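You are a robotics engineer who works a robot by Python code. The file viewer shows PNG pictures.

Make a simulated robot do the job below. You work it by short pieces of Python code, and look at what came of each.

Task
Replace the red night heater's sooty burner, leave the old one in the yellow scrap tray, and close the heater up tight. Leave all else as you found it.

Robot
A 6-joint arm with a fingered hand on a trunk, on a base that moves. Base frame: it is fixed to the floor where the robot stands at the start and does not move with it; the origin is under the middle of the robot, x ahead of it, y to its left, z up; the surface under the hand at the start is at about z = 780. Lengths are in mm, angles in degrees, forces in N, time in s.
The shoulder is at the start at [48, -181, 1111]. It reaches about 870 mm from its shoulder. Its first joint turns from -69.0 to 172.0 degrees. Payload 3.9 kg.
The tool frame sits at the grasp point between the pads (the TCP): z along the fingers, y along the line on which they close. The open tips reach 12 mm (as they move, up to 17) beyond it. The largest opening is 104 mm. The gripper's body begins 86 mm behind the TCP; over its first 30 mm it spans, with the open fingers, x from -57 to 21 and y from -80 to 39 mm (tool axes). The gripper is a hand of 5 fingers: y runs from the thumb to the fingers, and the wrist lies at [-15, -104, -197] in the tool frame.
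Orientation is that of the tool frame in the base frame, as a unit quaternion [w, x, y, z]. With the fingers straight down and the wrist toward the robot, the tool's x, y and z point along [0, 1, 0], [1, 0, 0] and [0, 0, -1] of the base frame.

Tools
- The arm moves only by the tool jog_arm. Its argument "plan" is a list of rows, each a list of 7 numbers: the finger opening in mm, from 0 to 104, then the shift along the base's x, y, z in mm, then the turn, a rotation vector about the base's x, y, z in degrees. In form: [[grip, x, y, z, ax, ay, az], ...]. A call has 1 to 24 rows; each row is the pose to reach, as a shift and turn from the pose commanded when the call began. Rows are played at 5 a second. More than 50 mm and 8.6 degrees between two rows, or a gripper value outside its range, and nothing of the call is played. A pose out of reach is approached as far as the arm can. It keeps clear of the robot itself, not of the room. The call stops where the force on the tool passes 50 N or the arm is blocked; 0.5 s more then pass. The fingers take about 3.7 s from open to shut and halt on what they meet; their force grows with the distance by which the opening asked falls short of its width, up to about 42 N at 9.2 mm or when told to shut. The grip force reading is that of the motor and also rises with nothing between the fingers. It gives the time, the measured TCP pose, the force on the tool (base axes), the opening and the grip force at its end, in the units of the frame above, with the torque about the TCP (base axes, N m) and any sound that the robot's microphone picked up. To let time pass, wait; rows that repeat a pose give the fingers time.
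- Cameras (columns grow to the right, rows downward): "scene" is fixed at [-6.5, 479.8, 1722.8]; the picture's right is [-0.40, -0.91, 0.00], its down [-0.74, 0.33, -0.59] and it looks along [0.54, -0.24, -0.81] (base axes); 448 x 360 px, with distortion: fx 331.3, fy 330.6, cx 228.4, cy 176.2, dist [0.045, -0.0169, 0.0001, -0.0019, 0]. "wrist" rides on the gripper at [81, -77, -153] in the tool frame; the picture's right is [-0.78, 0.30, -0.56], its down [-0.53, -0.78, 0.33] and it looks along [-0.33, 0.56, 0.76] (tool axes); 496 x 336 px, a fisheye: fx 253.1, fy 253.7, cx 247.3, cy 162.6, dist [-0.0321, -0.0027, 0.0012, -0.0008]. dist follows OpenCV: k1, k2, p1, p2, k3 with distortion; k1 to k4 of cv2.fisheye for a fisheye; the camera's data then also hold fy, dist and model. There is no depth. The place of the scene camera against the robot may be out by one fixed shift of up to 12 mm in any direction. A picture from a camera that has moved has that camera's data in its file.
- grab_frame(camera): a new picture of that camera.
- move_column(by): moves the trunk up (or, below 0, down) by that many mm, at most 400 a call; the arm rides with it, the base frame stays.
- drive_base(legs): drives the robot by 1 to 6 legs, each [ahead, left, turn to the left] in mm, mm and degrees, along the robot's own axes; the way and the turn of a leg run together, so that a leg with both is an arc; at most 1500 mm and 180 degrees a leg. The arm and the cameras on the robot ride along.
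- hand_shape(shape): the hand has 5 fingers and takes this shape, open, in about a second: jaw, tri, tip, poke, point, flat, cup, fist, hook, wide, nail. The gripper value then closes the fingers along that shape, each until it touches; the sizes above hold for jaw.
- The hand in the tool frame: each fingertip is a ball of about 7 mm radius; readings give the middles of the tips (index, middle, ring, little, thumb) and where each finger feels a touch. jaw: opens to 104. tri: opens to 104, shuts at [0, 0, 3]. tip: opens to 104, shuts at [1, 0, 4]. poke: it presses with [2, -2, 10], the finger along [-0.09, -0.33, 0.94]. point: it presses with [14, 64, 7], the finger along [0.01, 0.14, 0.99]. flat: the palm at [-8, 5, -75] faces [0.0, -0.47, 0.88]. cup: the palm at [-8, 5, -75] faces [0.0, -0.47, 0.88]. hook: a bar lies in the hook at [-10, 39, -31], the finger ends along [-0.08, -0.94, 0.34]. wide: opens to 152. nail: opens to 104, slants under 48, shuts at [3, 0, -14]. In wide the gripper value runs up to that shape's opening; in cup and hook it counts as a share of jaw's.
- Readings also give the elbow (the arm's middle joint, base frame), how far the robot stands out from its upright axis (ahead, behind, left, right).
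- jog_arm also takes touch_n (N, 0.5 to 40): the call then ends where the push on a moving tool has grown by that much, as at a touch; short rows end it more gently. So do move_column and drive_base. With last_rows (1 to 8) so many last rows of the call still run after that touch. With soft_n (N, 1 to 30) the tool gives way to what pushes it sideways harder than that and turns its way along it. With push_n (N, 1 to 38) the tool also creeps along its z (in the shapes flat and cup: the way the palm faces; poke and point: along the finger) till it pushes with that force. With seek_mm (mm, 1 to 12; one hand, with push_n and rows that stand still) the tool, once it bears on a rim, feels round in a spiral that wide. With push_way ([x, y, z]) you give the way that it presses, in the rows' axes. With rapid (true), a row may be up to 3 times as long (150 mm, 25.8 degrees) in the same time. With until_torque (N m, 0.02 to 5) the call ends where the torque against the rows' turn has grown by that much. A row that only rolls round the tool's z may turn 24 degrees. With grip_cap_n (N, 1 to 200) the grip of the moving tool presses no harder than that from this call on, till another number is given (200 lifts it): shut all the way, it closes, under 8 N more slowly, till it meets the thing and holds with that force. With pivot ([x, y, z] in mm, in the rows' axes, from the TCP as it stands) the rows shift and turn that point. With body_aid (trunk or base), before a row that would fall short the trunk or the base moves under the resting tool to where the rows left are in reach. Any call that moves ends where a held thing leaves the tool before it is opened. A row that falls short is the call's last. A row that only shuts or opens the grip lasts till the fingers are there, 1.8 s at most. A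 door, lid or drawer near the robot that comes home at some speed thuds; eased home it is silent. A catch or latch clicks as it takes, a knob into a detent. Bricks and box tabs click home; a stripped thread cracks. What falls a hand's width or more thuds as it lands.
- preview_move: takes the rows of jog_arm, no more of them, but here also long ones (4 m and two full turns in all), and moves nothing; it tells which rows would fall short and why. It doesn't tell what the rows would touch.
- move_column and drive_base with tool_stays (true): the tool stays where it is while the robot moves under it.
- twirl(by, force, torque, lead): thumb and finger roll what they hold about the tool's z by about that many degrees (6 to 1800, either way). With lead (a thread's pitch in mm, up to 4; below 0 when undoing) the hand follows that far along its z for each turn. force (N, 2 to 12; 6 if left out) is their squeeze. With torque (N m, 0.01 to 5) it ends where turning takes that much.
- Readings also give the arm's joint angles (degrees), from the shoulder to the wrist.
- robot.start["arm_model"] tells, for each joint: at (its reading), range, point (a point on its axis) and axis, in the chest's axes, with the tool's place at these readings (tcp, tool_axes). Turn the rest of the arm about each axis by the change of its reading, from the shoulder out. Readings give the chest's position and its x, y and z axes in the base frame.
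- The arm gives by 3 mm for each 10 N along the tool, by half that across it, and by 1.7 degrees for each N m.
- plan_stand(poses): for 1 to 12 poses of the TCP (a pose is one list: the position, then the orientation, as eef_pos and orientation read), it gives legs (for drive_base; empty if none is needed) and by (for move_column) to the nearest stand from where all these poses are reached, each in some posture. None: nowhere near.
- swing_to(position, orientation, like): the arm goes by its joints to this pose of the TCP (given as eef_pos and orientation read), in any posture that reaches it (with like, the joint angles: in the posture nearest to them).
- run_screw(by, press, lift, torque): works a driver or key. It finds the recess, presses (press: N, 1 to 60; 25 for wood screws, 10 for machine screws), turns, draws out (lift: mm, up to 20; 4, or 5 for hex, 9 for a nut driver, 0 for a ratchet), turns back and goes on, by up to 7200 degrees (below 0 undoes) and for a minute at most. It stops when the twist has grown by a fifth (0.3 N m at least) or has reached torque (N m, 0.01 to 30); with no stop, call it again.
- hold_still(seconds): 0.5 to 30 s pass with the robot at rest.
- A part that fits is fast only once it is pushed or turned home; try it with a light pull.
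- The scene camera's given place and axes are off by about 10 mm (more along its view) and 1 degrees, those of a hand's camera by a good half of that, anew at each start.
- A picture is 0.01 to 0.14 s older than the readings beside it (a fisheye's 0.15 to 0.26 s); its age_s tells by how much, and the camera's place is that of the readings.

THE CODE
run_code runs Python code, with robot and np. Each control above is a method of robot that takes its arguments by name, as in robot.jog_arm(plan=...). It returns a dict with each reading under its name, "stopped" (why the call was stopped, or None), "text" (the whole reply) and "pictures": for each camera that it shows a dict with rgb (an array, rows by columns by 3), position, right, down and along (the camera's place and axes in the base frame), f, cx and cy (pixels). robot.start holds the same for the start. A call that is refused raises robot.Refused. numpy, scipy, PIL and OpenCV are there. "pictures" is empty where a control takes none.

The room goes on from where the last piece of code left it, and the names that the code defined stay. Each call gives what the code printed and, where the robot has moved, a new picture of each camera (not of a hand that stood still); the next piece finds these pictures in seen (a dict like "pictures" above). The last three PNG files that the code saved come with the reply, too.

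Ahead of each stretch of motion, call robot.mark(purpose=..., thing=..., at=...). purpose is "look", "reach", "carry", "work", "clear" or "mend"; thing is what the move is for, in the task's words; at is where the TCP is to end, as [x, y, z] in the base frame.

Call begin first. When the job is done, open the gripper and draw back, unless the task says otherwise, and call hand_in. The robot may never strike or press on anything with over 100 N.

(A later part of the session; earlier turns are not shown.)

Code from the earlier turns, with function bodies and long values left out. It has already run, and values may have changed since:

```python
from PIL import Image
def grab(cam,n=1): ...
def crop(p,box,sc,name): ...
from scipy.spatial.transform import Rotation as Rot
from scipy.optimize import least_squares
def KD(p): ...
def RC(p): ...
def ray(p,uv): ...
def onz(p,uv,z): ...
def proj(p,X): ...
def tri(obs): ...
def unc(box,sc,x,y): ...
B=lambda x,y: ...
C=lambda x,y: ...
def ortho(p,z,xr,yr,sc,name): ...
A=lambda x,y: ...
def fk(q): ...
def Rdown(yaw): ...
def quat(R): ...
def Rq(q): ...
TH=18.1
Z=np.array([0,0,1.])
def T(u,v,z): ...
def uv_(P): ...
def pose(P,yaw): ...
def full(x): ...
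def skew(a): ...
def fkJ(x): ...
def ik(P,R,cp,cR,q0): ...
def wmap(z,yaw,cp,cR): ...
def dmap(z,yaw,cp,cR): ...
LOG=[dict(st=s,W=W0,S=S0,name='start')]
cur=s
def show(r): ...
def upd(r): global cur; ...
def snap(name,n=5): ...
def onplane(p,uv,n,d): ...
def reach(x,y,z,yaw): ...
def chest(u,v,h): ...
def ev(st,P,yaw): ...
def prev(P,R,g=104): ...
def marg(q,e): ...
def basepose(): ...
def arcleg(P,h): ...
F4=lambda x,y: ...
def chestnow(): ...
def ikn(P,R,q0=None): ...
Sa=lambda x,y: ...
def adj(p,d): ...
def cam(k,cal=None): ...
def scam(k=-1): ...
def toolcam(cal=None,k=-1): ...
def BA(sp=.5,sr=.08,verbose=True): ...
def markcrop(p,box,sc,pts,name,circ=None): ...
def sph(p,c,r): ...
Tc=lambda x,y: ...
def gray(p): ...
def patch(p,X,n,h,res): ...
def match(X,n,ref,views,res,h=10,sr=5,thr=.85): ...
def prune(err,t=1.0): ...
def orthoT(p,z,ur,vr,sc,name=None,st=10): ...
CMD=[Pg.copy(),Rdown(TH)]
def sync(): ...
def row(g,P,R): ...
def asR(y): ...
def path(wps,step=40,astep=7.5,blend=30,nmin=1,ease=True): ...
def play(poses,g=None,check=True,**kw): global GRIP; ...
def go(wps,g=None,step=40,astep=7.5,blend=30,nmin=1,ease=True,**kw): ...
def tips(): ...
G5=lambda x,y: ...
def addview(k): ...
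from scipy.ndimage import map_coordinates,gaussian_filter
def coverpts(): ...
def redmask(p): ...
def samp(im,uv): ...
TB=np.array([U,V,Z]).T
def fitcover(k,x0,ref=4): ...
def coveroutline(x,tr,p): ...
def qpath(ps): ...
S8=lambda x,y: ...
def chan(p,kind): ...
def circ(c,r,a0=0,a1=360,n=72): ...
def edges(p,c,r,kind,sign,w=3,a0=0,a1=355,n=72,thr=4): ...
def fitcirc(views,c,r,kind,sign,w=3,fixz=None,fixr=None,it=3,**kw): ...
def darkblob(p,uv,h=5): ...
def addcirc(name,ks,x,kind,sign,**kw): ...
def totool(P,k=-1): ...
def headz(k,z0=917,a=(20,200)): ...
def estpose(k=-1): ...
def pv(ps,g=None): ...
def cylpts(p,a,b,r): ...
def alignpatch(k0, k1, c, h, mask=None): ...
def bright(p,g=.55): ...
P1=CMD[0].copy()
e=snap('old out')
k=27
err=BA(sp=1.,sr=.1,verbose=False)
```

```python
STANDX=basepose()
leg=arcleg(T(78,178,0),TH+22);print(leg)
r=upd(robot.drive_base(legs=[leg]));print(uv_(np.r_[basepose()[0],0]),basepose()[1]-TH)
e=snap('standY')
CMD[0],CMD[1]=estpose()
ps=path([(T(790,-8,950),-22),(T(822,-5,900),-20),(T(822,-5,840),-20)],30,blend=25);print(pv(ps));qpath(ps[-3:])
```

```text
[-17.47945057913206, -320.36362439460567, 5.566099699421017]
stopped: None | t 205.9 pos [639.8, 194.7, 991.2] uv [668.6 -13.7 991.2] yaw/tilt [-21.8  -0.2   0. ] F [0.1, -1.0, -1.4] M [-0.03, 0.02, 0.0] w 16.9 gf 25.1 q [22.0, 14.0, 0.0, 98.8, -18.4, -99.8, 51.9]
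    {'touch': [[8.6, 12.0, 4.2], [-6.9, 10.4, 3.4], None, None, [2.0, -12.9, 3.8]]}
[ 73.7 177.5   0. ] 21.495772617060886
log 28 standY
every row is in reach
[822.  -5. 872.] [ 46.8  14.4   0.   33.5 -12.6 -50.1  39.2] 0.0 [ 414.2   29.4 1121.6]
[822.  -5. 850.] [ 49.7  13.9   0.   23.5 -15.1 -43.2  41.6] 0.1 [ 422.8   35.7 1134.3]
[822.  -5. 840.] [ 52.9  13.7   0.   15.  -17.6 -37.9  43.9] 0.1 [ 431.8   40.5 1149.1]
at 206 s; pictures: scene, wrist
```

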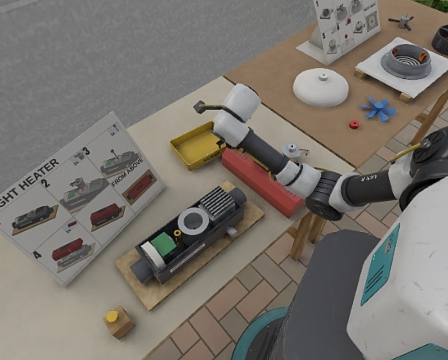

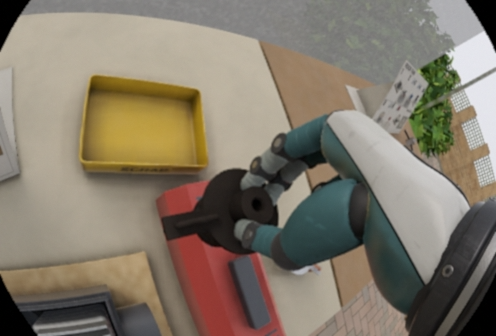

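```python
robot.mark(purpose='carry',thing="sooty burner",at=T(818,-3,846).tolist())
r=go([(T(795,-5,950),-22),(T(818,-3,900),-19),(T(818,-3,858),-19)],step=32,blend=25)
P1=CMD[0].copy()
r=play([(P1-Z*z,CMD[1]) for z in(3,6,8,10,12,14,16,18,20)],touch_n=3)
e=snap('old in tray')
```

```text
stopped: None | t 208.0 pos [780.2, 247.6, 856.0] uv [818.5  -7.  856. ] yaw/tilt [-0.9 -0.  -0.2] F [-0.4, -0.2, -2.5] M [-0.02, -0.02, 0.0] w 17.5 gf 25.0 q [44.5, 14.2, 0.0, 35.5, -12.3, -49.5, 38.6]
    {'touch': [[7.6, 12.8, 4.0], [-7.2, 9.7, 3.1], None, None, [1.7, -13.2, 2.4]], "joints allow a turn about the tool's z of": [20.0, -40.0]}
stopped: stopped in row 6: the force on the tool changed by as much as was asked; the commanded pose now lies on the row's line, as far along as the tool got | t 209.8 pos [780.4, 250.0, 845.1] uv [819.5  -4.8 845.1] yaw/tilt [-1.  -0.  -0.2] F [-0.4, -0.8, -1.4] M [-0.02, 0.03, 0.0] w 18.3 gf 25.1 q [45.8, 14.0, 0.0, 31.0, -13.4, -46.3, 39.7]
    {'touch': [[8.2, 12.4, 4.8], [-5.9, 10.2, 3.2], None, None, [1.2, -14.4, 2.6]], "joints allow a turn about the tool's z of": [10.0, -40.0], 'stopped in row 6': "the force on the tool changed by as much as was asked; the commanded pose now lies on the row's line, as far along as the tool got"}
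log 29 old in tray
at 210 s; pictures: scene, wrist
```

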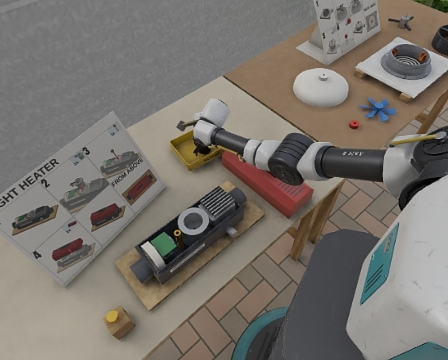

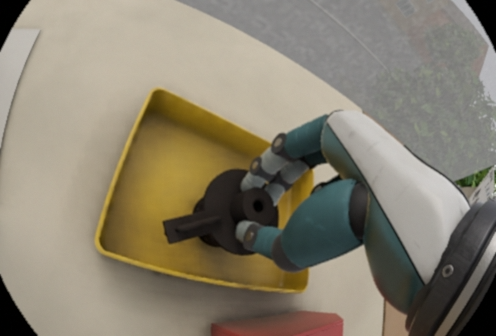

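```python
CMD[0]=estpose()[0];CMD[1]=asR(-19)
robot.mark(purpose='clear',thing="sooty burner",at=T(819,-5,900).tolist())
r=play([tuple(CMD)],g=42)
robot.mark(purpose='reach',thing="new burner",at=T(580,-206,843).tolist())
ps=path([(T(819,-5,905),-19),(T(730,-170,915),32),(T(610,-208,898),76),(T(580,-206,872),84.6)],40,8,blend=25);qpath(ps)
r=play(ps)
e=snap('over new')
crop(e['W'],(100,130,330,310),5,'a.png')
```

```text
stopped: None | t 211.3 pos [779.9, 250.1, 844.7] uv [819.   -4.6 844.7] yaw/tilt [-1.  -0.  -0.2] F [1.0, -0.2, 0.3] M [0.01, -0.02, 0.04] w 42.8 gf 0.2 q [45.7, 13.9, 0.0, 31.0, -13.5, -46.3, 39.8]
    {'mean force': [-0.22, -0.16, -0.21], "joints allow a turn about the tool's z of": [10.0, -40.0]}
[819.4  -4.6 865.4] [ 44.8  14.3   0.   36.1 -11.9 -50.5  38.3] 0.0 [ 410.6   25.7 1112.4]
[817.   -8.7 898.4] [ 42.3  15.6   0.   47.1  -8.3 -58.3  34.4] 0.2 [ 403.2   14.6 1103.1]
[805.4 -30.2 906.5] [ 37.5  19.6   0.   56.4   0.7 -61.   25.1] 0.1 [ 389.7  -14.4 1089.8]
[791.4 -56.1 908.1] [ 32.7  24.8   0.   63.3  11.7 -61.8  15.4] 0.1 [ 375.6  -49.8 1082.5]
[777.8 -81.4 909.6] [ 28.6  30.4   0.   67.7  22.9 -62.    6.4] 0.1 [ 363.5  -84.9 1082.9]
[ 763.9 -107.2  911.2] [ 25.1  36.2   0.   70.3  34.8 -61.6  -3.1] 0.1 [ 352.7 -119.6 1090.3]
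[ 750.2 -132.5  912.7] [ 22.4  41.8   0.   70.8  46.6 -61.2 -13.3] 0.1 [ 344.4 -149.9 1102.8]
[ 736.2 -158.1  914.2] [ 20.6  47.    0.   69.3  58.5 -61.6 -25.1] 0.1 [ 339.1 -174.9 1118.8]
[ 718.  -173.7  913.3] [ 18.2  51.1   0.   68.6  68.6 -62.8 -35.9] 0.1 [ 331.9 -194.1 1131.4]
[ 696.7 -180.5  910.3] [ 14.9  54.3   0.   69.3  77.  -64.3 -44.8] 0.0 [ 322.3 -210.1 1140.8]
[ 674.9 -187.4  907.2] [ 12.1  57.2   0.   69.3  84.5 -66.4 -54.1] 0.0 [ 314.6 -223.1 1150.4]
[ 653.6 -194.2  904.2] [  9.6  59.4   0.   69.   90.7 -69.3 -63.1] 0.0 [ 308.7 -232.8 1158.8]
[ 631.8 -201.1  901.1] [  7.5  61.3   0.   68.4  95.6 -72.7 -71.9] 0.0 [ 303.8 -240.5 1166. ]
[ 609.7 -206.5  895. ] [  5.2  62.5   0.   68.1  99.1 -76.1 -80.1] 0.0 [ 298.9 -245.9 1170.3]
[ 589.8 -206.7  880.5] [  2.9  62.2   0.   68.2 100.3 -77.9 -86.2] 0.0 [ 293.1 -247.4 1167.3]
[ 580. -206.  872.] [  1.9  61.8   0.   68.4 100.5 -78.6 -89. ] 0.0 [ 290.1 -247.4 1164.5]
stopped: None | t 215.8 pos [612.9, -19.5, 874.5] uv [ 576.5 -208.9  874.5] yaw/tilt [102.7  -0.    0.2] F [0.4, -0.5, 0.6] M [-0.03, 0.0, 0.0] w 42.8 gf 0.1 q [-0.3, 63.6, 0.0, 70.4, 102.3, -77.3, -88.1]
    {"joints allow a turn about the tool's z of": [40.0, -40.0]}
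log 30 over new
at 216 s; pictures: scene, wrist, a.png
```

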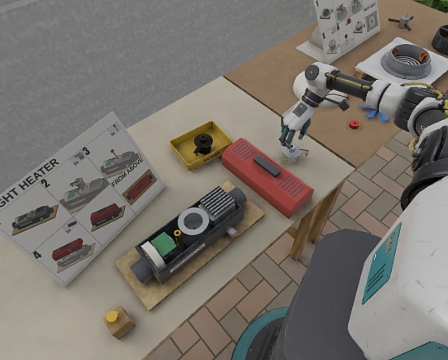

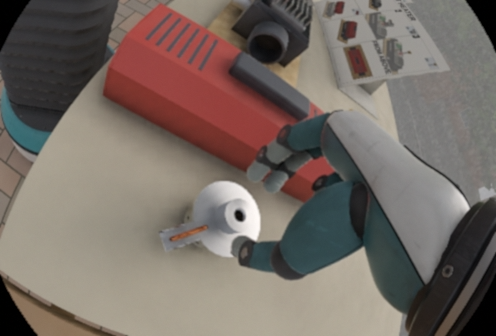

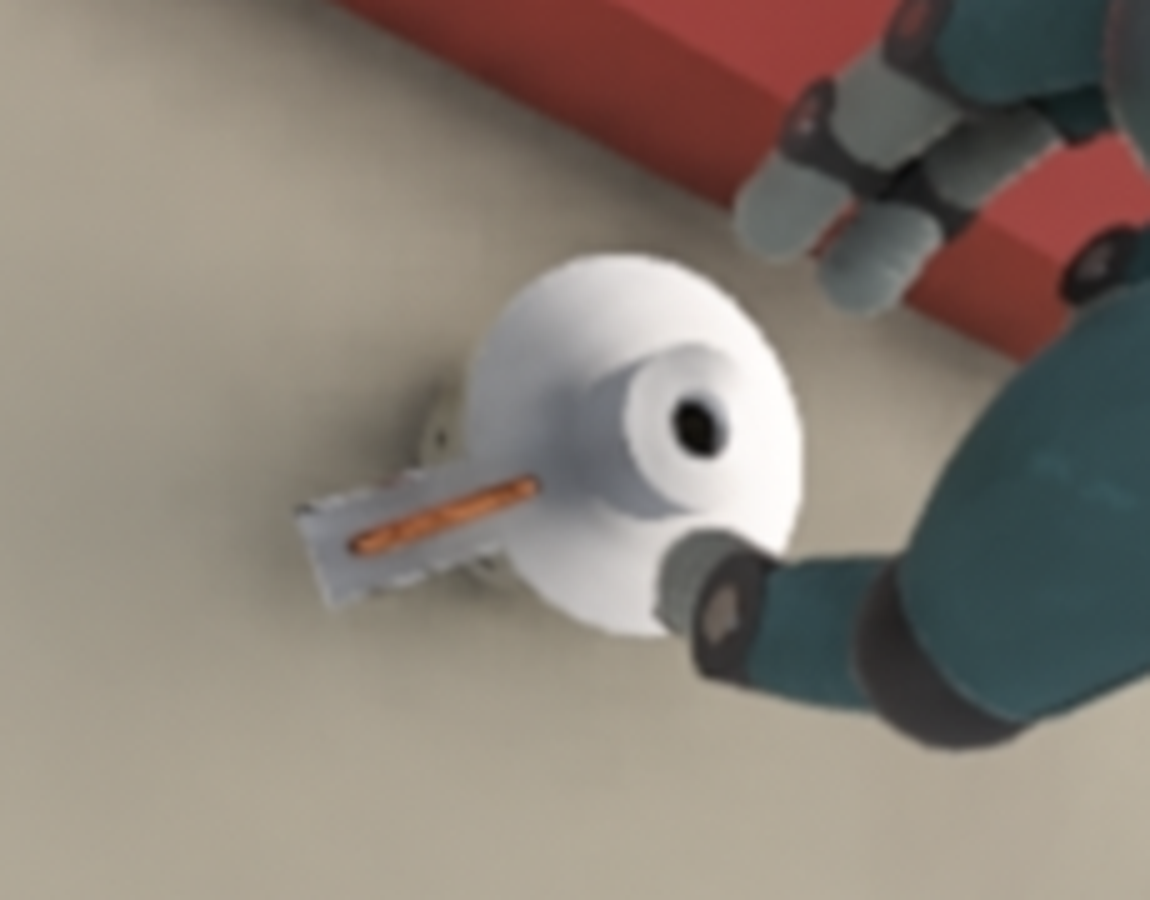

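```python
def flange(k,z0,arcs,kind='B',sign=-1,c=None,thr=3):
    p=cam(k);c=onz(p,c,z0)
    x=fitcirc([(p,*a) for a in arcs],c,34,kind,sign,3,fixz=z0,thr=thr)
    x2=fitcirc([(p,*a) for a in arcs],T(*x[:3]),34.05,kind,sign,2,fixr=34.05,thr=thr)
    print('tool, z fixed',totool(T(*x[:3]),k),' r fixed',totool(T(*x2[:3]),k));return x,x2
flange(30,830,[(-30,195),(240,275)],c=unc((100,130),5,635,442));flange(25,882,[(-100,70),(110,180)],'g',1,c=unc((130,130),5,470,437))
print(totool(onz(cam(30),unc((100,130),5,700,428),848),30),uv_(estpose(30)[0]),uv_(estpose(25)[0]))
ar=[onz(cam(30),unc((100,130),5,*c),830) for c in[(298,513),(335,610),(635,442)]];d=uv_((ar[0]+ar[1])/2-ar[2]);print(np.degrees(np.arctan2(d[1],d[0]))%360)
```

```text
circle [580.13, -206.23, 830.0, 34.07] n [68, 72] med 0.11
circle [580.06, -206.28, 830.15, 34.05] n [68, 72] med 0.11
tool, z fixed [-2.9  1.3 44.2]  r fixed [-2.8  1.2 44.1]
circle [563.96, 238.43, 882.0, 34.34] n [72, 67] med 0.34
circle [563.98, 239.38, 883.56, 34.05] n [72, 67] med 0.35
tool, z fixed [ 0.4  0.3 42.7]  r fixed [ 1.1 -0.3 41.1]
[-2.9  0.7 26.2] [ 576.8 -208.1  874.4] [564.2 237.7 924.1]
221.46220139852946
at 216 s; pictures: none, as the robot has not moved
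```

```python
P1=CMD[0]+CMD[1]@np.array([-3.1,0.8,0])
r=go([(P1-Z*8,85.5),(P1-Z*31,85.5)],step=11,blend=4,g=38)
e=snap('at new')
r=play([tuple(CMD)]*2,g=0,grip_cap_n=22)
e=snap('new gripped');print(cur['fingertips'])
crop(e['W'],(100,130,330,310),5,'a.png')
```

```text
stopped: None | t 217.1 pos [616.8, -14.7, 842.0] uv [ 581.7 -205.6  842. ] yaw/tilt [103.4  -0.3   0.2] F [0.0, 0.1, 0.2] M [0.0, 0.0, -0.03] w 36.9 gf 0.0 q [6.8, 56.6, 0.0, 62.4, 94.5, -81.3, -92.8]
    {"joints allow a turn about the tool's z of": [50.0, -40.0]}
log 31 at new
stopped: None | t 219.0 pos [616.7, -14.9, 842.6] uv [ 581.6 -205.8  842.6] yaw/tilt [103.4  -0.1   0.2] F [0.4, -0.7, 1.6] M [0.03, 0.01, 0.03] w 16.3 gf 15.2 q [6.8, 56.7, 0.0, 62.4, 94.5, -81.3, -92.8]
    {'mean force': [0.22, -0.05, 0.17], 'touch': [[7.6, 10.1, 4.6], [-6.6, 8.3, 3.5], None, None, [0.3, -15.0, 3.0]], "joints allow a turn about the tool's z of": [50.0, -40.0]}
log 32 new gripped
[[10.3, 14.0, 3.0], [-8.1, 12.2, 2.3], [-25.0, -6.8, -61.6], [-36.2, -6.7, -67.8], [-0.9, -19.8, 2.4]]
at 219 s; pictures: scene, wrist, a.png
```

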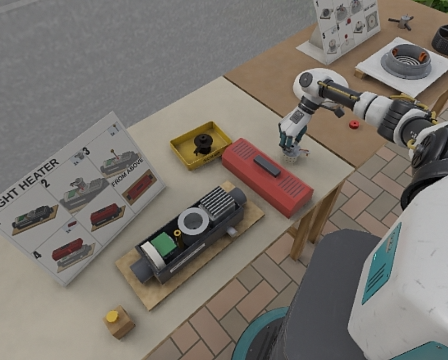

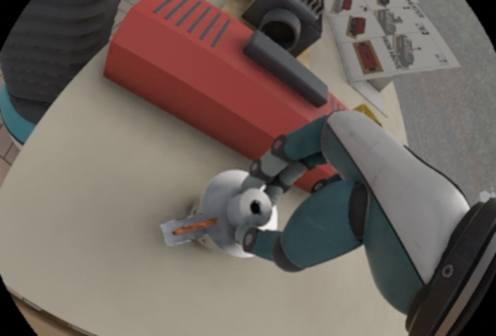

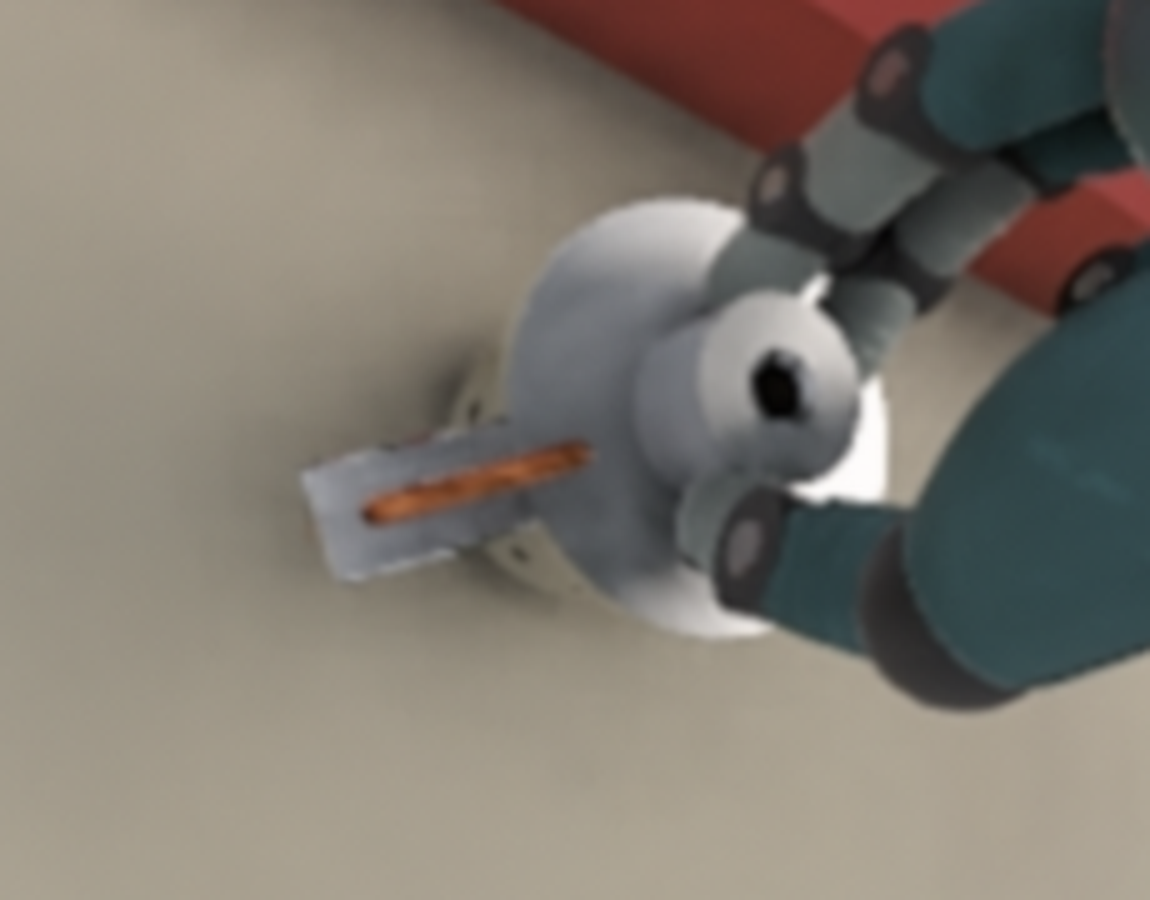

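```python
ps=[(CMD[0]+Z*2,CMD[1])]+path([(CMD[0]+Z*35,85),(T(660,-203,948),62),(T(690,-120,975),15),(T(668,-12,985),-40)],32,7,blend=22);qpath(ps);print(len(ps),pv(ps[:24]))
```

```text
[ 583.2 -205.5  843. ] [  8.4  55.7   0.   60.7  93.1 -82.1 -93.7] 0.0 [ 302.  -223.5 1139.1]
[ 583.2 -205.5  857. ] [  6.2  58.1   0.   64.   95.7 -81.3 -91.4] 0.0 [ 297.3 -233.3 1148.3]
[ 592.7 -205.2  883.8] [  4.5  61.7   0.   67.9  99.  -79.1 -85.9] 0.0 [ 295.1 -245.3 1164.8]
[ 614.3 -204.5  905.2] [  6.5  62.7   0.   68.6  98.4 -77.  -78.5] 0.0 [ 300.6 -246.3 1171.9]
[ 636.8 -203.8  926.3] [  9.3  63.1   0.   69.1  96.3 -75.3 -70.8] 0.0 [ 307.2 -244.8 1176.3]
[ 656.3 -201.2  944.5] [ 11.2  63.4   0.   70.5  93.6 -73.1 -62.6] 0.0 [ 311.6 -243.8 1179.3]
[ 664.2 -191.4  951.8] [  8.   64.8   0.   75.6  92.2 -67.1 -52.5] 0.0 [ 304.6 -250.5 1183.8]
[ 668.5 -179.5  955.7] [  3.9  66.3   0.   81.4  89.3 -60.7 -41.2] 0.1 [ 296.3 -257.6 1188.4]
[ 672.8 -167.5  959.6] [  0.9  66.9   0.   86.6  83.7 -56.  -28.8] 0.1 [ 290.5 -261.3 1189.7]
[ 677.2 -155.5  963.4] [ -0.6  66.2   0.   90.9  75.6 -53.7 -16. ] 0.1 [ 286.6 -261.1 1185.2]
[ 681.5 -143.5  967.3] [ -0.6  64.    0.   94.3  66.2 -54.2  -3.7] 0.1 [ 284.6 -256.2 1173.9]
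[ 685.8 -131.6  971.2] [  1.   60.5   0.   96.9  56.5 -57.4   7. ] 0.1 [ 284.9 -245.8 1156.6]
[ 688.7 -119.4  974.6] [  3.   56.2   0.   99.   47.2 -62.   15.9] 0.1 [ 286.6 -231.  1136.7]
[ 687.2 -106.3  976.3] [  4.5  51.7   0.  101.3  38.4 -67.1  24. ] 0.1 [ 286.9 -214.5 1116.9]
[684.5 -93.  977.5] [  6.5  46.5   0.  103.1  29.9 -72.9  30.3] 0.1 [ 288.3 -192.7 1096. ]
[681.8 -79.7 978.7] [  8.9  40.7   0.  104.   21.5 -78.8  35. ] 0.0 [ 291.3 -165.5 1075.8]
[679.1 -66.4 980. ] [ 11.5  34.7   0.  104.2  13.1 -84.3  38.7] 0.0 [ 295.5 -134.4 1058.4]
[676.4 -53.1 981.2] [ 14.1  28.8   0.  103.6   4.7 -89.   41.8] 0.0 [ 300.1 -101.5 1045.2]
[673.7 -39.9 982.4] [ 16.7  23.2   0.  102.2  -3.4 -92.8  44.8] 0.0 [ 304.7  -68.8 1036.5]
[671.  -26.6 983.7] [ 19.2  18.2   0.  100.3 -11.2 -95.9  48.1] 0.0 [ 309.1  -37.7 1032. ]
[669.  -16.7 984.6] [ 21.   14.8   0.   98.5 -16.5 -97.9  50.9] 0.0 [ 312.3  -16.2 1031.1]
[668. -12. 985.] [ 21.8  13.3   0.   97.6 -18.9 -98.8  52.3] 0.0 [ 313.9   -6.6 1031.2]
22 every row is in reach
at 219 s; pictures: scene, wrist
```

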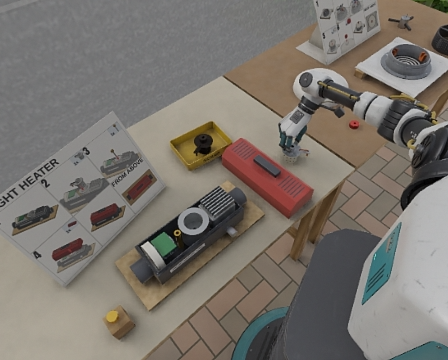

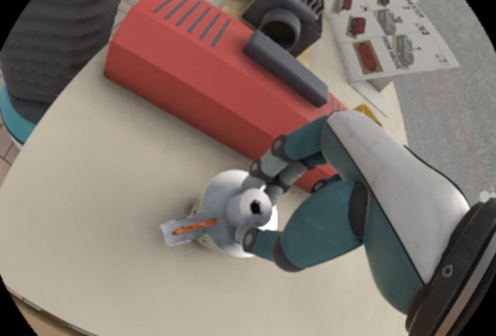

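```python
robot.mark(purpose='carry',thing="new burner",at=T(564,238,895).tolist())
r=play(ps)
if r and not r['stopped'] and r['gripper_width']>10:
    e=snap('new lifted')
    leg=arcleg(T(-11,490,0),TH+17);print(leg)
    r=upd(robot.drive_base(legs=[leg]));print(uv_(np.r_[basepose()[0],0]),basepose()[1]-TH)
    e=snap('back at X');CMD[0],CMD[1]=estpose()
    crop(e['W'],(100,130,330,310),5,'a.png')
```

```text
stopped: None | t 224.5 pos [638.0, 195.2, 986.9] uv [667.1 -12.7 986.9] yaw/tilt [-21.8   0.2   0.1] F [0.1, -0.9, -1.8] M [-0.03, 0.0, -0.01] w 14.6 gf 21.5 q [21.5, 13.5, 0.0, 99.0, -18.6, -99.6, 52.0]
    {'touch': [[7.0, 11.0, 3.3], [-7.7, 8.0, 4.1], None, None, [-0.3, -15.0, 3.3]], "joints allow a turn about the tool's z of": [40.0, -150.0]}
log 33 new lifted
[22.999296177808393, 322.9633701073448, -4.491357578164575]
stopped: None | t 227.2 pos [458.6, 417.6, 986.9] uv [565.6 254.5 986.9] yaw/tilt [-25.7   0.    0.2] F [0.5, 1.5, -2.4] M [0.01, 0.01, -0.01] w 14.6 gf 22.0 q [21.4, 13.5, 0.0, 99.1, -18.6, -99.6, 52.0]
    {'touch': [[5.3, 10.8, 4.5], [-7.1, 7.4, 4.6], None, None, [0.7, -15.1, 3.8]]}
[ -8.  487.3   0. ] 17.215888785516846
log 34 back at X
at 227 s; pictures: scene, wrist, a.png
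```

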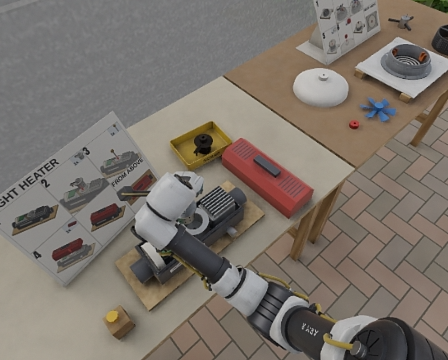

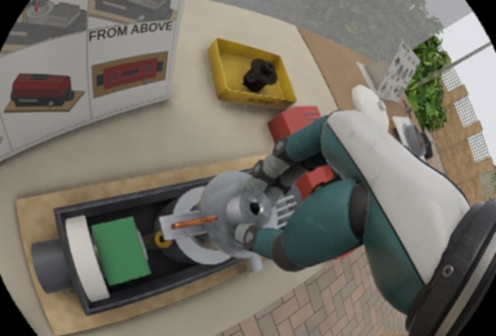

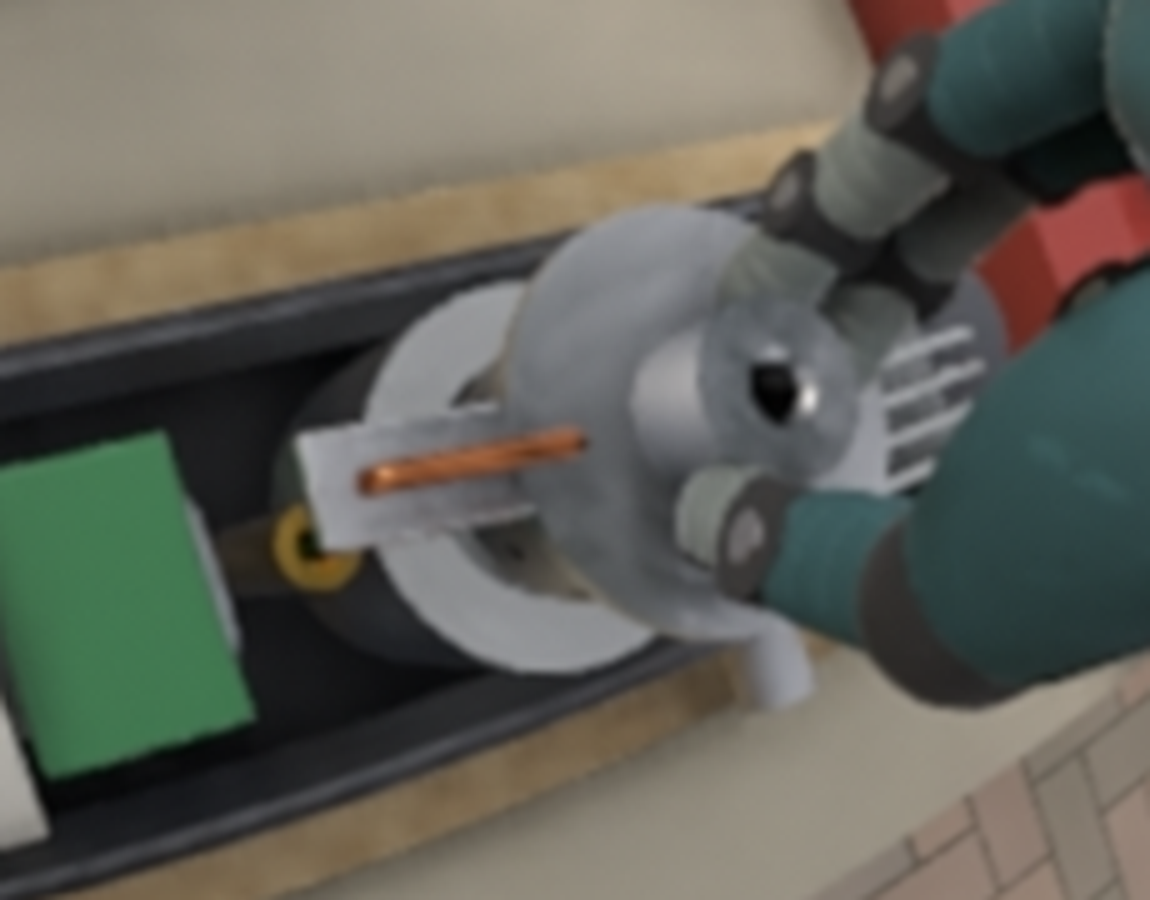

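```python
def arc3(r,z,a0,a1,n,c=(0,0)):
    t=np.radians(np.linspace(a0,a1,n));return np.c_[c[0]+r*np.cos(t),c[1]+r*np.sin(t),np.full(n,z)]
def seg3(a,b,n): return np.linspace(a,b,n).astype(float)
def edgefit(p,curves,pose,x0,prior,ws=(3,2,1.3,1.3),thr=2.5):
    im=[gaussian_filter(p['rgb'][...,c].astype(float),.6) for c in range(3)];x=np.array(x0,float);P=np.vstack(curves);Tn=np.vstack([np.gradient(c,axis=0) for c in curves])
    for w in ws:
        R,t=pose(x);uv=proj(p,P@R.T+t);d=proj(p,(P+.05*Tn)@R.T+t)-uv;n=np.c_[-d[:,1],d[:,0]];n/=np.linalg.norm(n,axis=1)[:,None]
        g=np.arange(-w,w+.01,.1);S=uv[:,None]+g[None,:,None]*n[:,None]
        pr=np.stack([map_coordinates(c,[S[...,1],S[...,0]],order=3,mode='nearest') for c in im],-1);gr=np.linalg.norm(np.gradient(pr,.1,axis=1),axis=2)
        i=gr.argmax(1);ok=(i>0)&(i<len(g)-1)&(gr.max(1)>thr);Q=S[np.arange(len(P)),i]
        def f(y):
            R,t=pose(y-100);return np.r_[((proj(p,P[ok]@R.T+t)-Q[ok])*n[ok]).sum(1)/.4,(y-100-x0)/np.array(prior)]
        res=least_squares(f,x+100,loss='soft_l1');x=res.x-100
    print('fit',np.round(x,2).tolist(),'sd',np.round(np.sqrt(np.diag(np.linalg.inv(res.jac.T@res.jac))),2).tolist(),'n',ok.sum(),'/',len(P),'med px',(np.median(np.abs(res.fun))*.4).round(2))
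    R,t=pose(x);return x,[proj(p,c@R.T+t) for c in curves]
# burner frame: x along arm, z up, origin flange top centre. in tool frame
def bpose(x):
    Rb=Rdown(0).T@Rot.from_euler('z',135+x[5],degrees=True).as_matrix()
    return Rot.from_rotvec([x[3],x[4],0],degrees=True).as_matrix()@Rb,x[:3]
def bmodel(rh=13,zh=18,hw=7.8,L=64,rc=25.5,zc=-49):
    return [arc3(34,0,-115,-70,16),arc3(34,-3,25,62,14),arc3(34,-3,-50,-22,10),arc3(rh,zh,-60,50,16),arc3(rh,zh,75,190,16),seg3([38,hw,0],[62,hw,0],14),seg3([38,-hw,0],[62,-hw,0],14),seg3([L,-6,0],[L,6,0],6),arc3(rc,zc,30,70,10)]
ims=[];BF={}
for k,y0 in[(31,0),(32,0),(33,-5),(34,-5)]:
    p=toolcam(k=k);BF[k],cv_=edgefit(p,bmodel(),bpose,[0,-2.5 if k>31 else 0,12.5,0,0,y0],[3,3,2,2,2,5]);ims.append(markcrop(p,(150,160,290,270),5,[],None,cv_))
Image.fromarray(np.vstack([np.hstack(ims[:2]),np.hstack(ims[2:])])).save('a.png')
```

```text
fit [0.62, 0.23, 14.37, -1.94, -3.12, -0.89] sd [0.16, 0.16, 0.32, 0.26, 0.53, 0.14] n 95 / 116 med px 0.4
fit [1.2, -1.02, 13.67, 0.1, 0.73, 4.03] sd [0.15, 0.13, 0.31, 0.2, 0.57, 0.13] n 82 / 116 med px 0.21
fit [1.13, -1.95, 13.25, 0.25, -2.16, -3.46] sd [0.13, 0.12, 0.34, 0.18, 0.5, 0.13] n 99 / 116 med px 0.36
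fit [2.67, -3.2, 12.47, 0.62, 1.23, -6.21] sd [0.12, 0.14, 0.32, 0.21, 0.57, 0.15] n 91 / 116 med px 0.36
at 227 s; pictures: a.png
```

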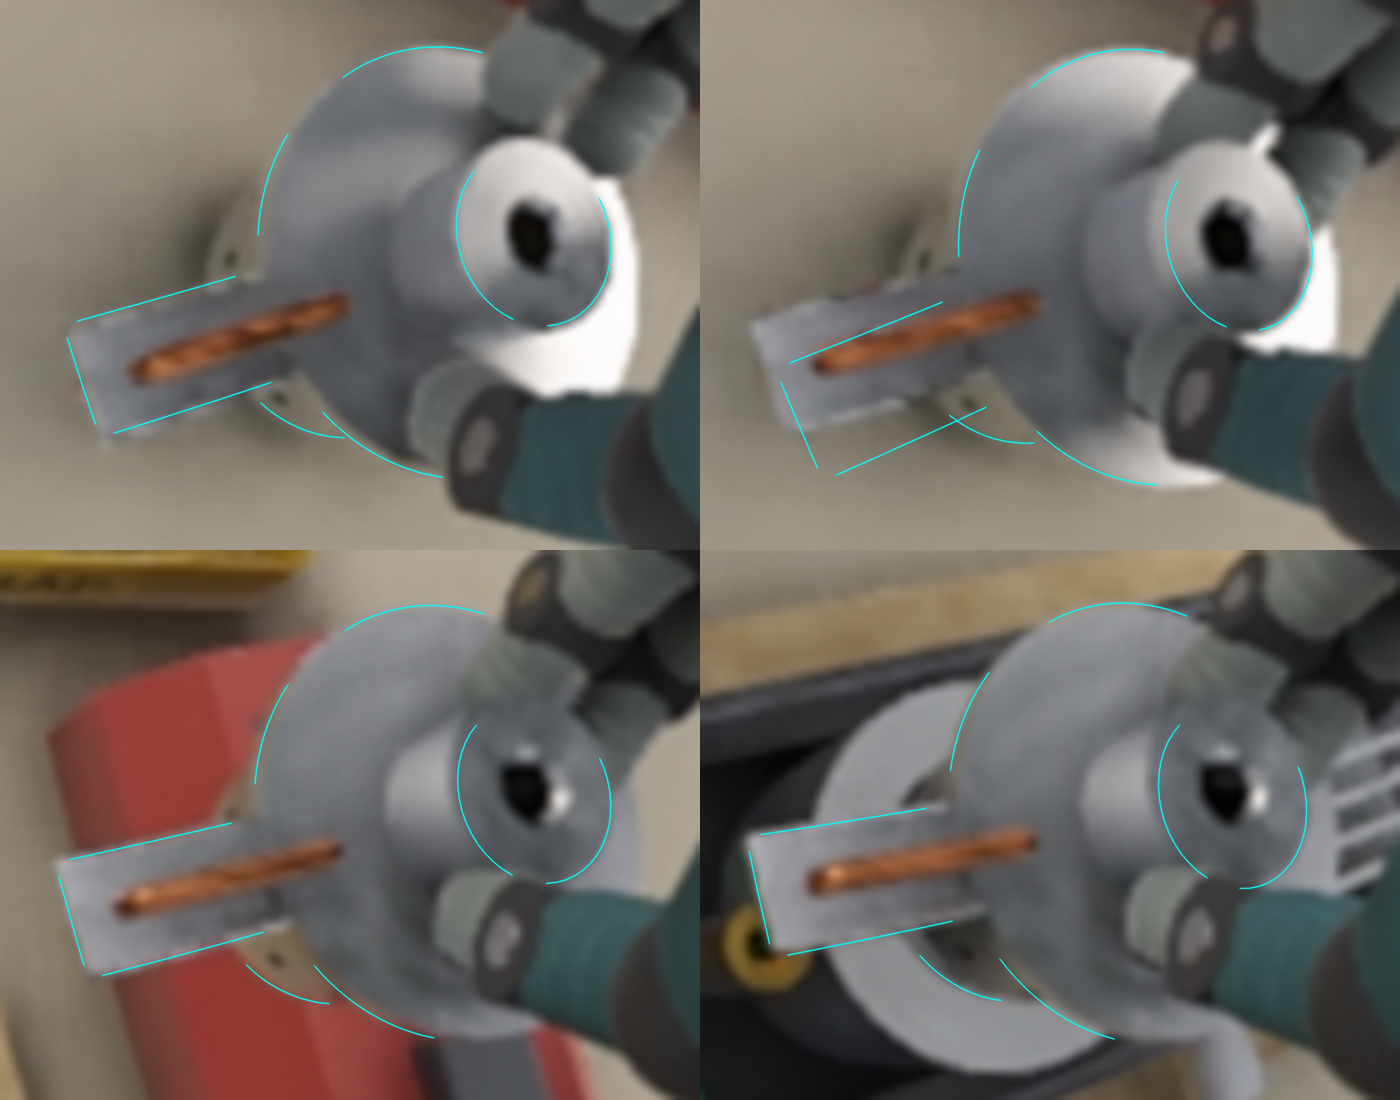

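```python
def bmodel(rh=13.8,zh=18,hw=7.8,L=64):
    return [arc3(34,0,-115,-70,16),arc3(34,-2,25,62,14),arc3(34,-2,-60,-22,12),arc3(rh,zh,-50,50,16),arc3(rh,zh,85,190,16),seg3([38,hw,0],[62,hw,0],14),seg3([38,-hw,0],[62,-hw,0],14),seg3([L,-6,-1],[L,6,-1],6)]
ims=[]
for k,y0 in[(31,0),(32,-2),(33,-4),(34,-6)]:
    p=toolcam(k=k);BF[k],cv_=edgefit(p,bmodel(),bpose,[1,-2 if k>31 else 0,13,0,0,y0],[3,3,.7,.3,.3,5],ws=(2,1.5,1.2,1.2))
    R,t=bpose(BF[k])
    if k==31:
        dots=[]
        for uv in[unc((150,160),5,279,398),unc((150,160),5,231,259)]:
            o=R.T@(p['position']-t);d=R.T@ray(p,uv);a,b,c=d[:2]@d[:2],2*o[:2]@d[:2],o[:2]@o[:2]-24.5**2;dots.append(o+d*(-b-np.sqrt(b*b-4*a*c))/(2*a))
        print(dots)
    ims.append(markcrop(p,(150,160,290,270),5,proj(p,np.array(dots)@R.T+t),None,cv_))
Image.fromarray(np.vstack([np.hstack(ims[:2]),np.hstack(ims[2:])])).save('a.png')
# heater-fixed model (table frame)
def tripts(obs): 
    X,e_=tri([(scam(8) if k=='S' else cam(k),uv) for k,uv in obs]);print(uv_(X),e_);return uv_(X)
pcb_fr=tripts([(11,unc((40,90),4,235,471)),(27,unc((100,130),5,184,738)),(17,unc((130,130),5,167,177)),(12,unc((130,130),5,62,180))])
pcb_br=tripts([(11,unc((40,90),4,337,268)),(27,unc((100,130),5,91,448)),(17,unc((130,130),5,391,201)),(12,unc((130,130),5,304,35))])
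```

```text
fit [0.09, 1.11, 16.26, -1.51, -0.62, -0.5] sd [0.2, 0.19, 0.35, 0.35, 0.43, 0.12] n 100 / 108 med px 0.28
[array([ 20.1,  14. , -41.5]), array([ 21.5, -11.8, -39.2])]
fit [2.16, -1.57, 13.18, 0.16, -1.38, -1.47] sd [0.14, 0.13, 0.25, 0.26, 0.4, 0.12] n 91 / 108 med px 0.19
fit [1.59, -2.02, 13.86, 2.04, -1.36, -3.13] sd [0.16, 0.17, 0.34, 0.35, 0.48, 0.12] n 100 / 108 med px 0.3
fit [2.53, -2.56, 13.35, 1.38, -0.51, -6.06] sd [0.14, 0.17, 0.34, 0.38, 0.43, 0.14] n 97 / 108 med px 0.36
[534.3 317.6 874.2] [0.5, 1.3, 0.7, 1.0]
[594.8 317.4 875.5] [0.3, 0.6, 0.6, 0.7]
at 227 s; pictures: a.png
```

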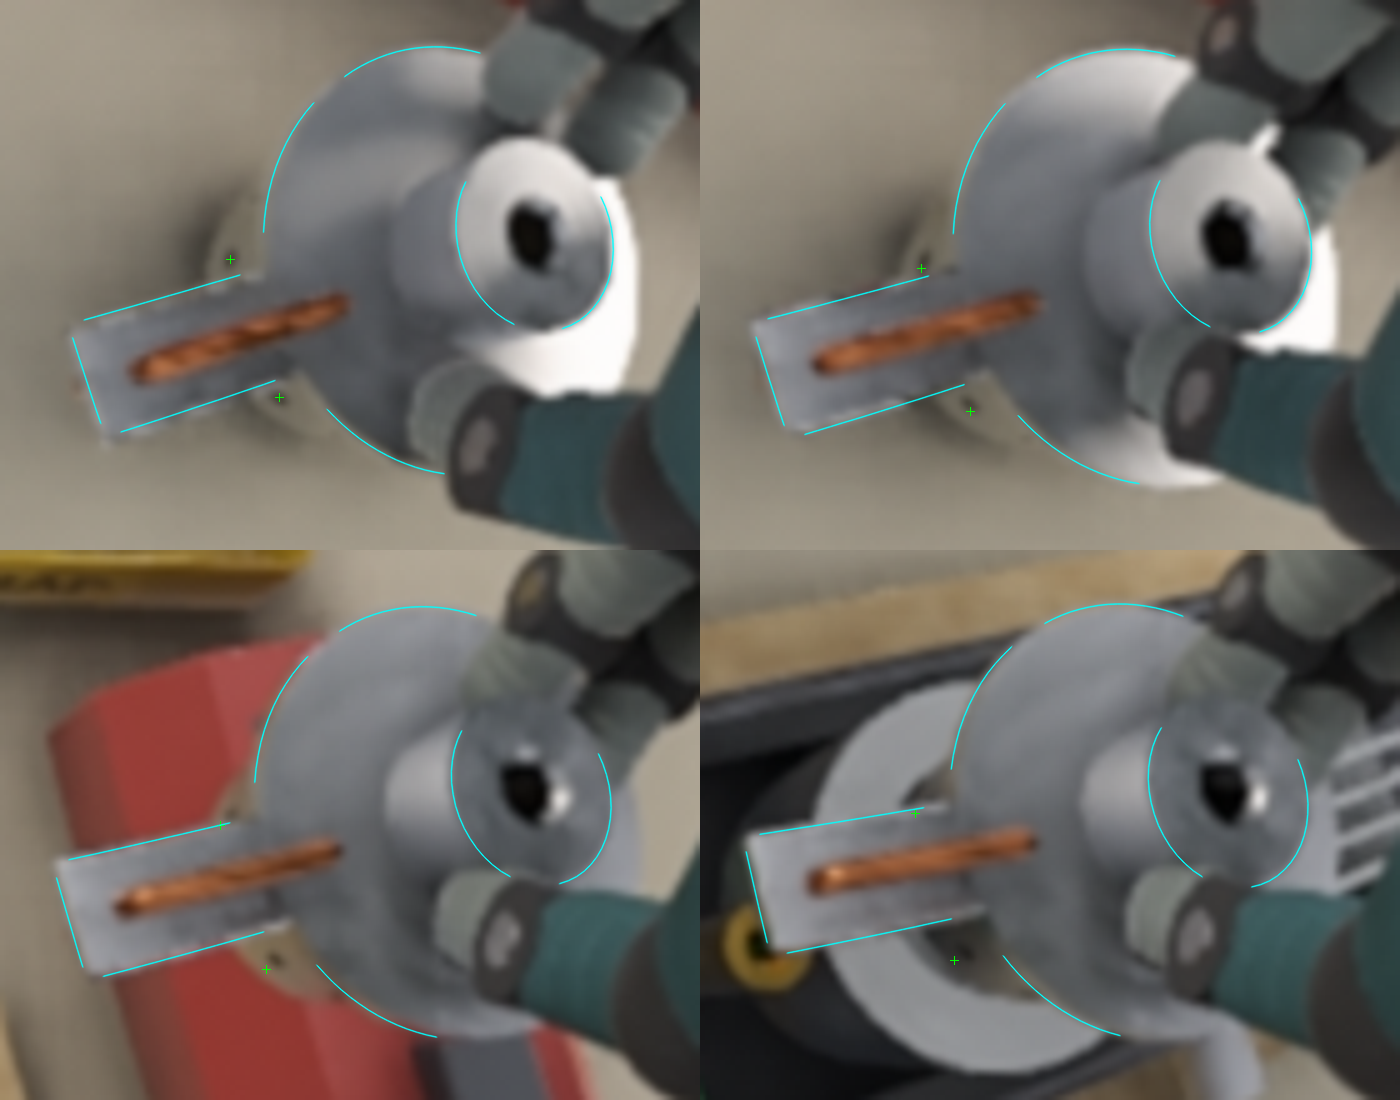

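```python
RING=np.array([564.3,237.7,879.])
def hpose(x): return TB@Rot.from_rotvec(x[3:6],degrees=True).as_matrix(),TB@(RING+x[:3])
def hmodel(a=((20,75),(125,195))):
    pf,pb=pcb_fr-RING,pcb_br-RING;pf[2]=pb[2]=-4.2
    return [arc3(44.05,0,*aa,20) for aa in a]+[seg3(pf+[3,0,0],pf+[12,0,0],4),seg3(pb-[12,0,0],pb-[3,0,0],4),seg3(pf+[0,3,0],pf+[0,40,0],12),seg3(pb+[0,3,0],pb+[0,40,0],12)]
def rel(k,y0,a=((20,75),(125,195)),z0=13):
    p=toolcam(k=k);xb,c1=edgefit(p,bmodel(),bpose,[1.5,-2.5,z0,0,0,y0],[3,3,.1,.03,.03,5],ws=(2,1.5,1.2,1.2))
    pw=cam(k);xh,c2=edgefit(pw,hmodel(a),hpose,np.zeros(6),[3,3,1,.1,.1,.2],ws=(4,2,1.2,1.2))
    Rb,tb=bpose(xb);Rw=RC(pw)@RC(p).T;Rb_w=Rw@Rb;tb_w=pw['position']+Rw@(tb-p['position']);Rh,th=hpose(xh)
    d=Rh.T@(tb_w-th);ax=Rh.T@Rb_w[:,0];ang=np.degrees(np.arctan2(ax[1],ax[0]))
    print('burner rel. ring (u,v,z)',d,'arm angle %.2f'%ang)
    markcrop(p,(70,140,300,310),5,proj(p,np.array(dots)@Rb.T+tb),'a.png',c1+c2);return d,ang
d,ang=rel(34,-6)
tgt=CMD[0]-T(d[0],d[1],d[2]-56);Rn=Rot.from_euler('z',90-ang,degrees=True).as_matrix()@CMD[1];yw=Rot.from_matrix(Rn@Rdown(TH).T).as_euler('ZYX',degrees=True);print(uv_(tgt),yw)
r=go([(tgt+Z*12,yw[0]),(tgt,yw[0])],step=14,blend=8)
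e=snap('over bore');d,ang=rel(len(LOG)-1,-6,((0,60),(125,195)))
```

```text
fit [2.55, -2.6, 13.11, 0.01, -0.0, -6.08] sd [0.1, 0.11, 0.16, 0.03, 0.03, 0.14] n 94 / 108 med px 0.49
fit [-0.32, 1.79, 2.88, 0.03, 0.01, 0.08] sd [0.11, 0.18, 0.6, 0.1, 0.1, 0.08] n 69 / 72 med px 0.11
burner rel. ring (u,v,z) [ 2.3 18.3 93.5] arm angle 84.80
[563.7 236.  950.2] [-38.7   0.1   0.1]
stopped: None | t 228.5 pos [462.8, 398.2, 949.5] uv [563.6 234.7 949.5] yaw/tilt [-20.6  -0.1  -0.1] F [0.0, 0.2, -1.4] M [-0.01, 0.01, -0.02] w 14.6 gf 21.9 q [15.6, 17.4, 0.0, 98.7, -12.8, -91.9, 51.4]
    {'touch': [[6.0, 11.2, 3.7], [-7.2, 8.1, 3.9], None, None, [-1.1, -14.9, 3.4]], "joints allow a turn about the tool's z of": [60.0, -150.0]}
log 35 over bore
fit [2.35, -2.66, 13.01, 0.01, -0.0, -4.84] sd [0.1, 0.09, 0.1, 0.03, 0.03, 0.12] n 90 / 108 med px 0.36
fit [-0.18, 0.86, -0.35, 0.02, -0.01, -0.04] sd [0.07, 0.13, 0.36, 0.1, 0.1, 0.06] n 71 / 72 med px 0.1
burner rel. ring (u,v,z) [-0.7  0.6 57.1] arm angle 91.47
at 229 s; pictures: scene, wrist, a.png
```

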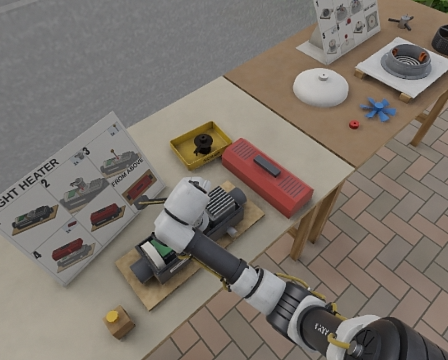

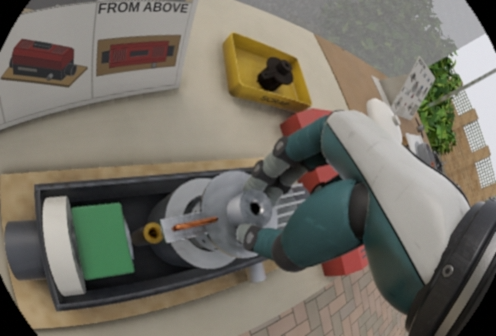

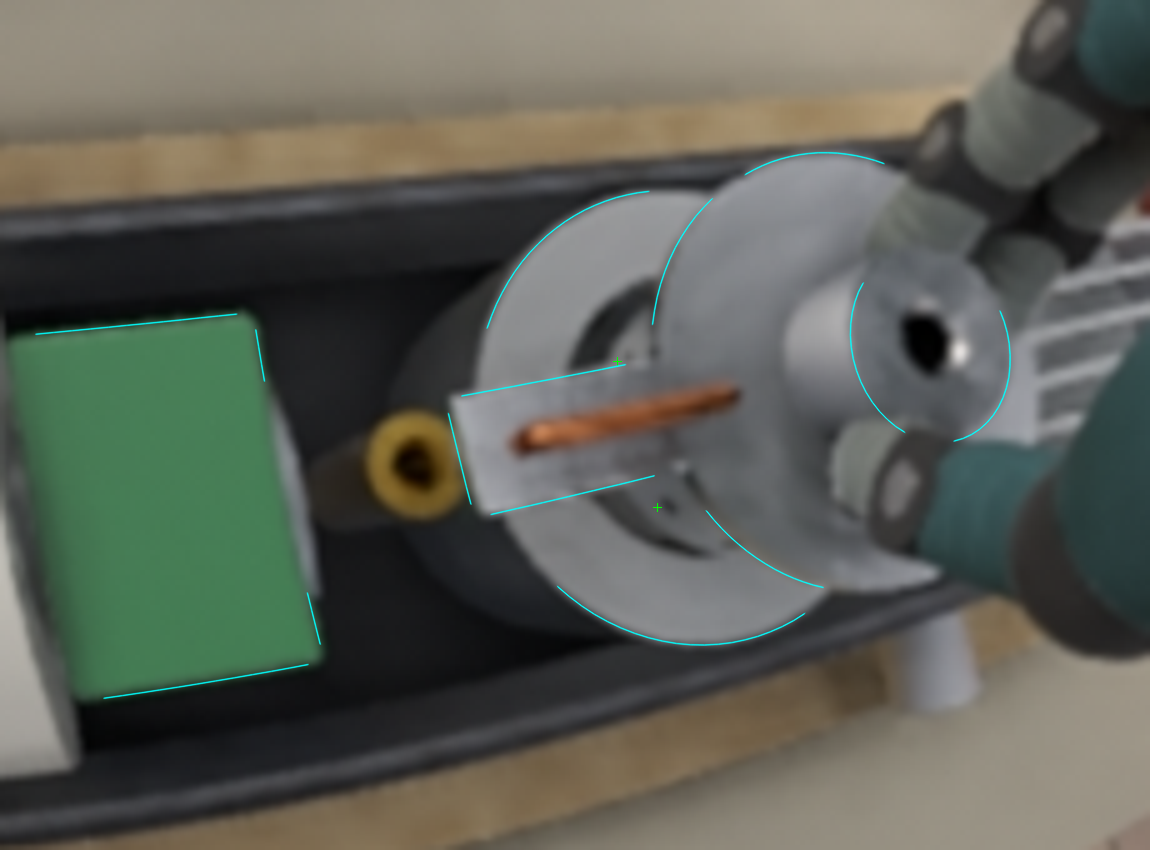

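```python
def yawof(R): return Rot.from_matrix(R@Rdown(TH).T).as_euler('ZYX',degrees=True)[0]
P1=CMD[0]+T(.5,0,0);R1=asR(yawof(CMD[1])-1.3)
r=play([(P1-Z*z,R1) for z in(2,4.5,7,9.5,12,16,20,24,28,31)],touch_n=4)
e=snap('in bore');d,ang=rel(len(LOG)-1,-5,((0,60),(125,195)))
```

```text
stopped: None | t 231.0 pos [464.8, 397.8, 918.7] uv [565.4 233.7 918.7] yaw/tilt [-21.8   0.1  -0.1] F [0.4, 0.4, -1.9] M [0.0, 0.01, 0.01] w 14.5 gf 22.2 q [14.5, 16.1, 0.0, 94.5, -14.7, -87.4, 53.9]
    {'touch': [[6.9, 10.7, 3.7], [-6.8, 8.2, 4.4], None, None, [-0.1, -14.3, 3.3]], "joints allow a turn about the tool's z of": [70.0, -170.0]}
log 36 in bore
fit [2.29, -2.59, 12.98, 0.01, 0.0, -4.87] sd [0.09, 0.1, 0.1, 0.03, 0.03, 0.13] n 86 / 108 med px 0.37
fit [-1.03, 0.54, 0.2, 0.03, 0.0, 0.03] sd [0.07, 0.11, 0.29, 0.1, 0.1, 0.05] n 71 / 72 med px 0.1
burner rel. ring (u,v,z) [ 1.   0.6 26.5] arm angle 90.19
at 231 s; pictures: scene, wrist, a.png
```

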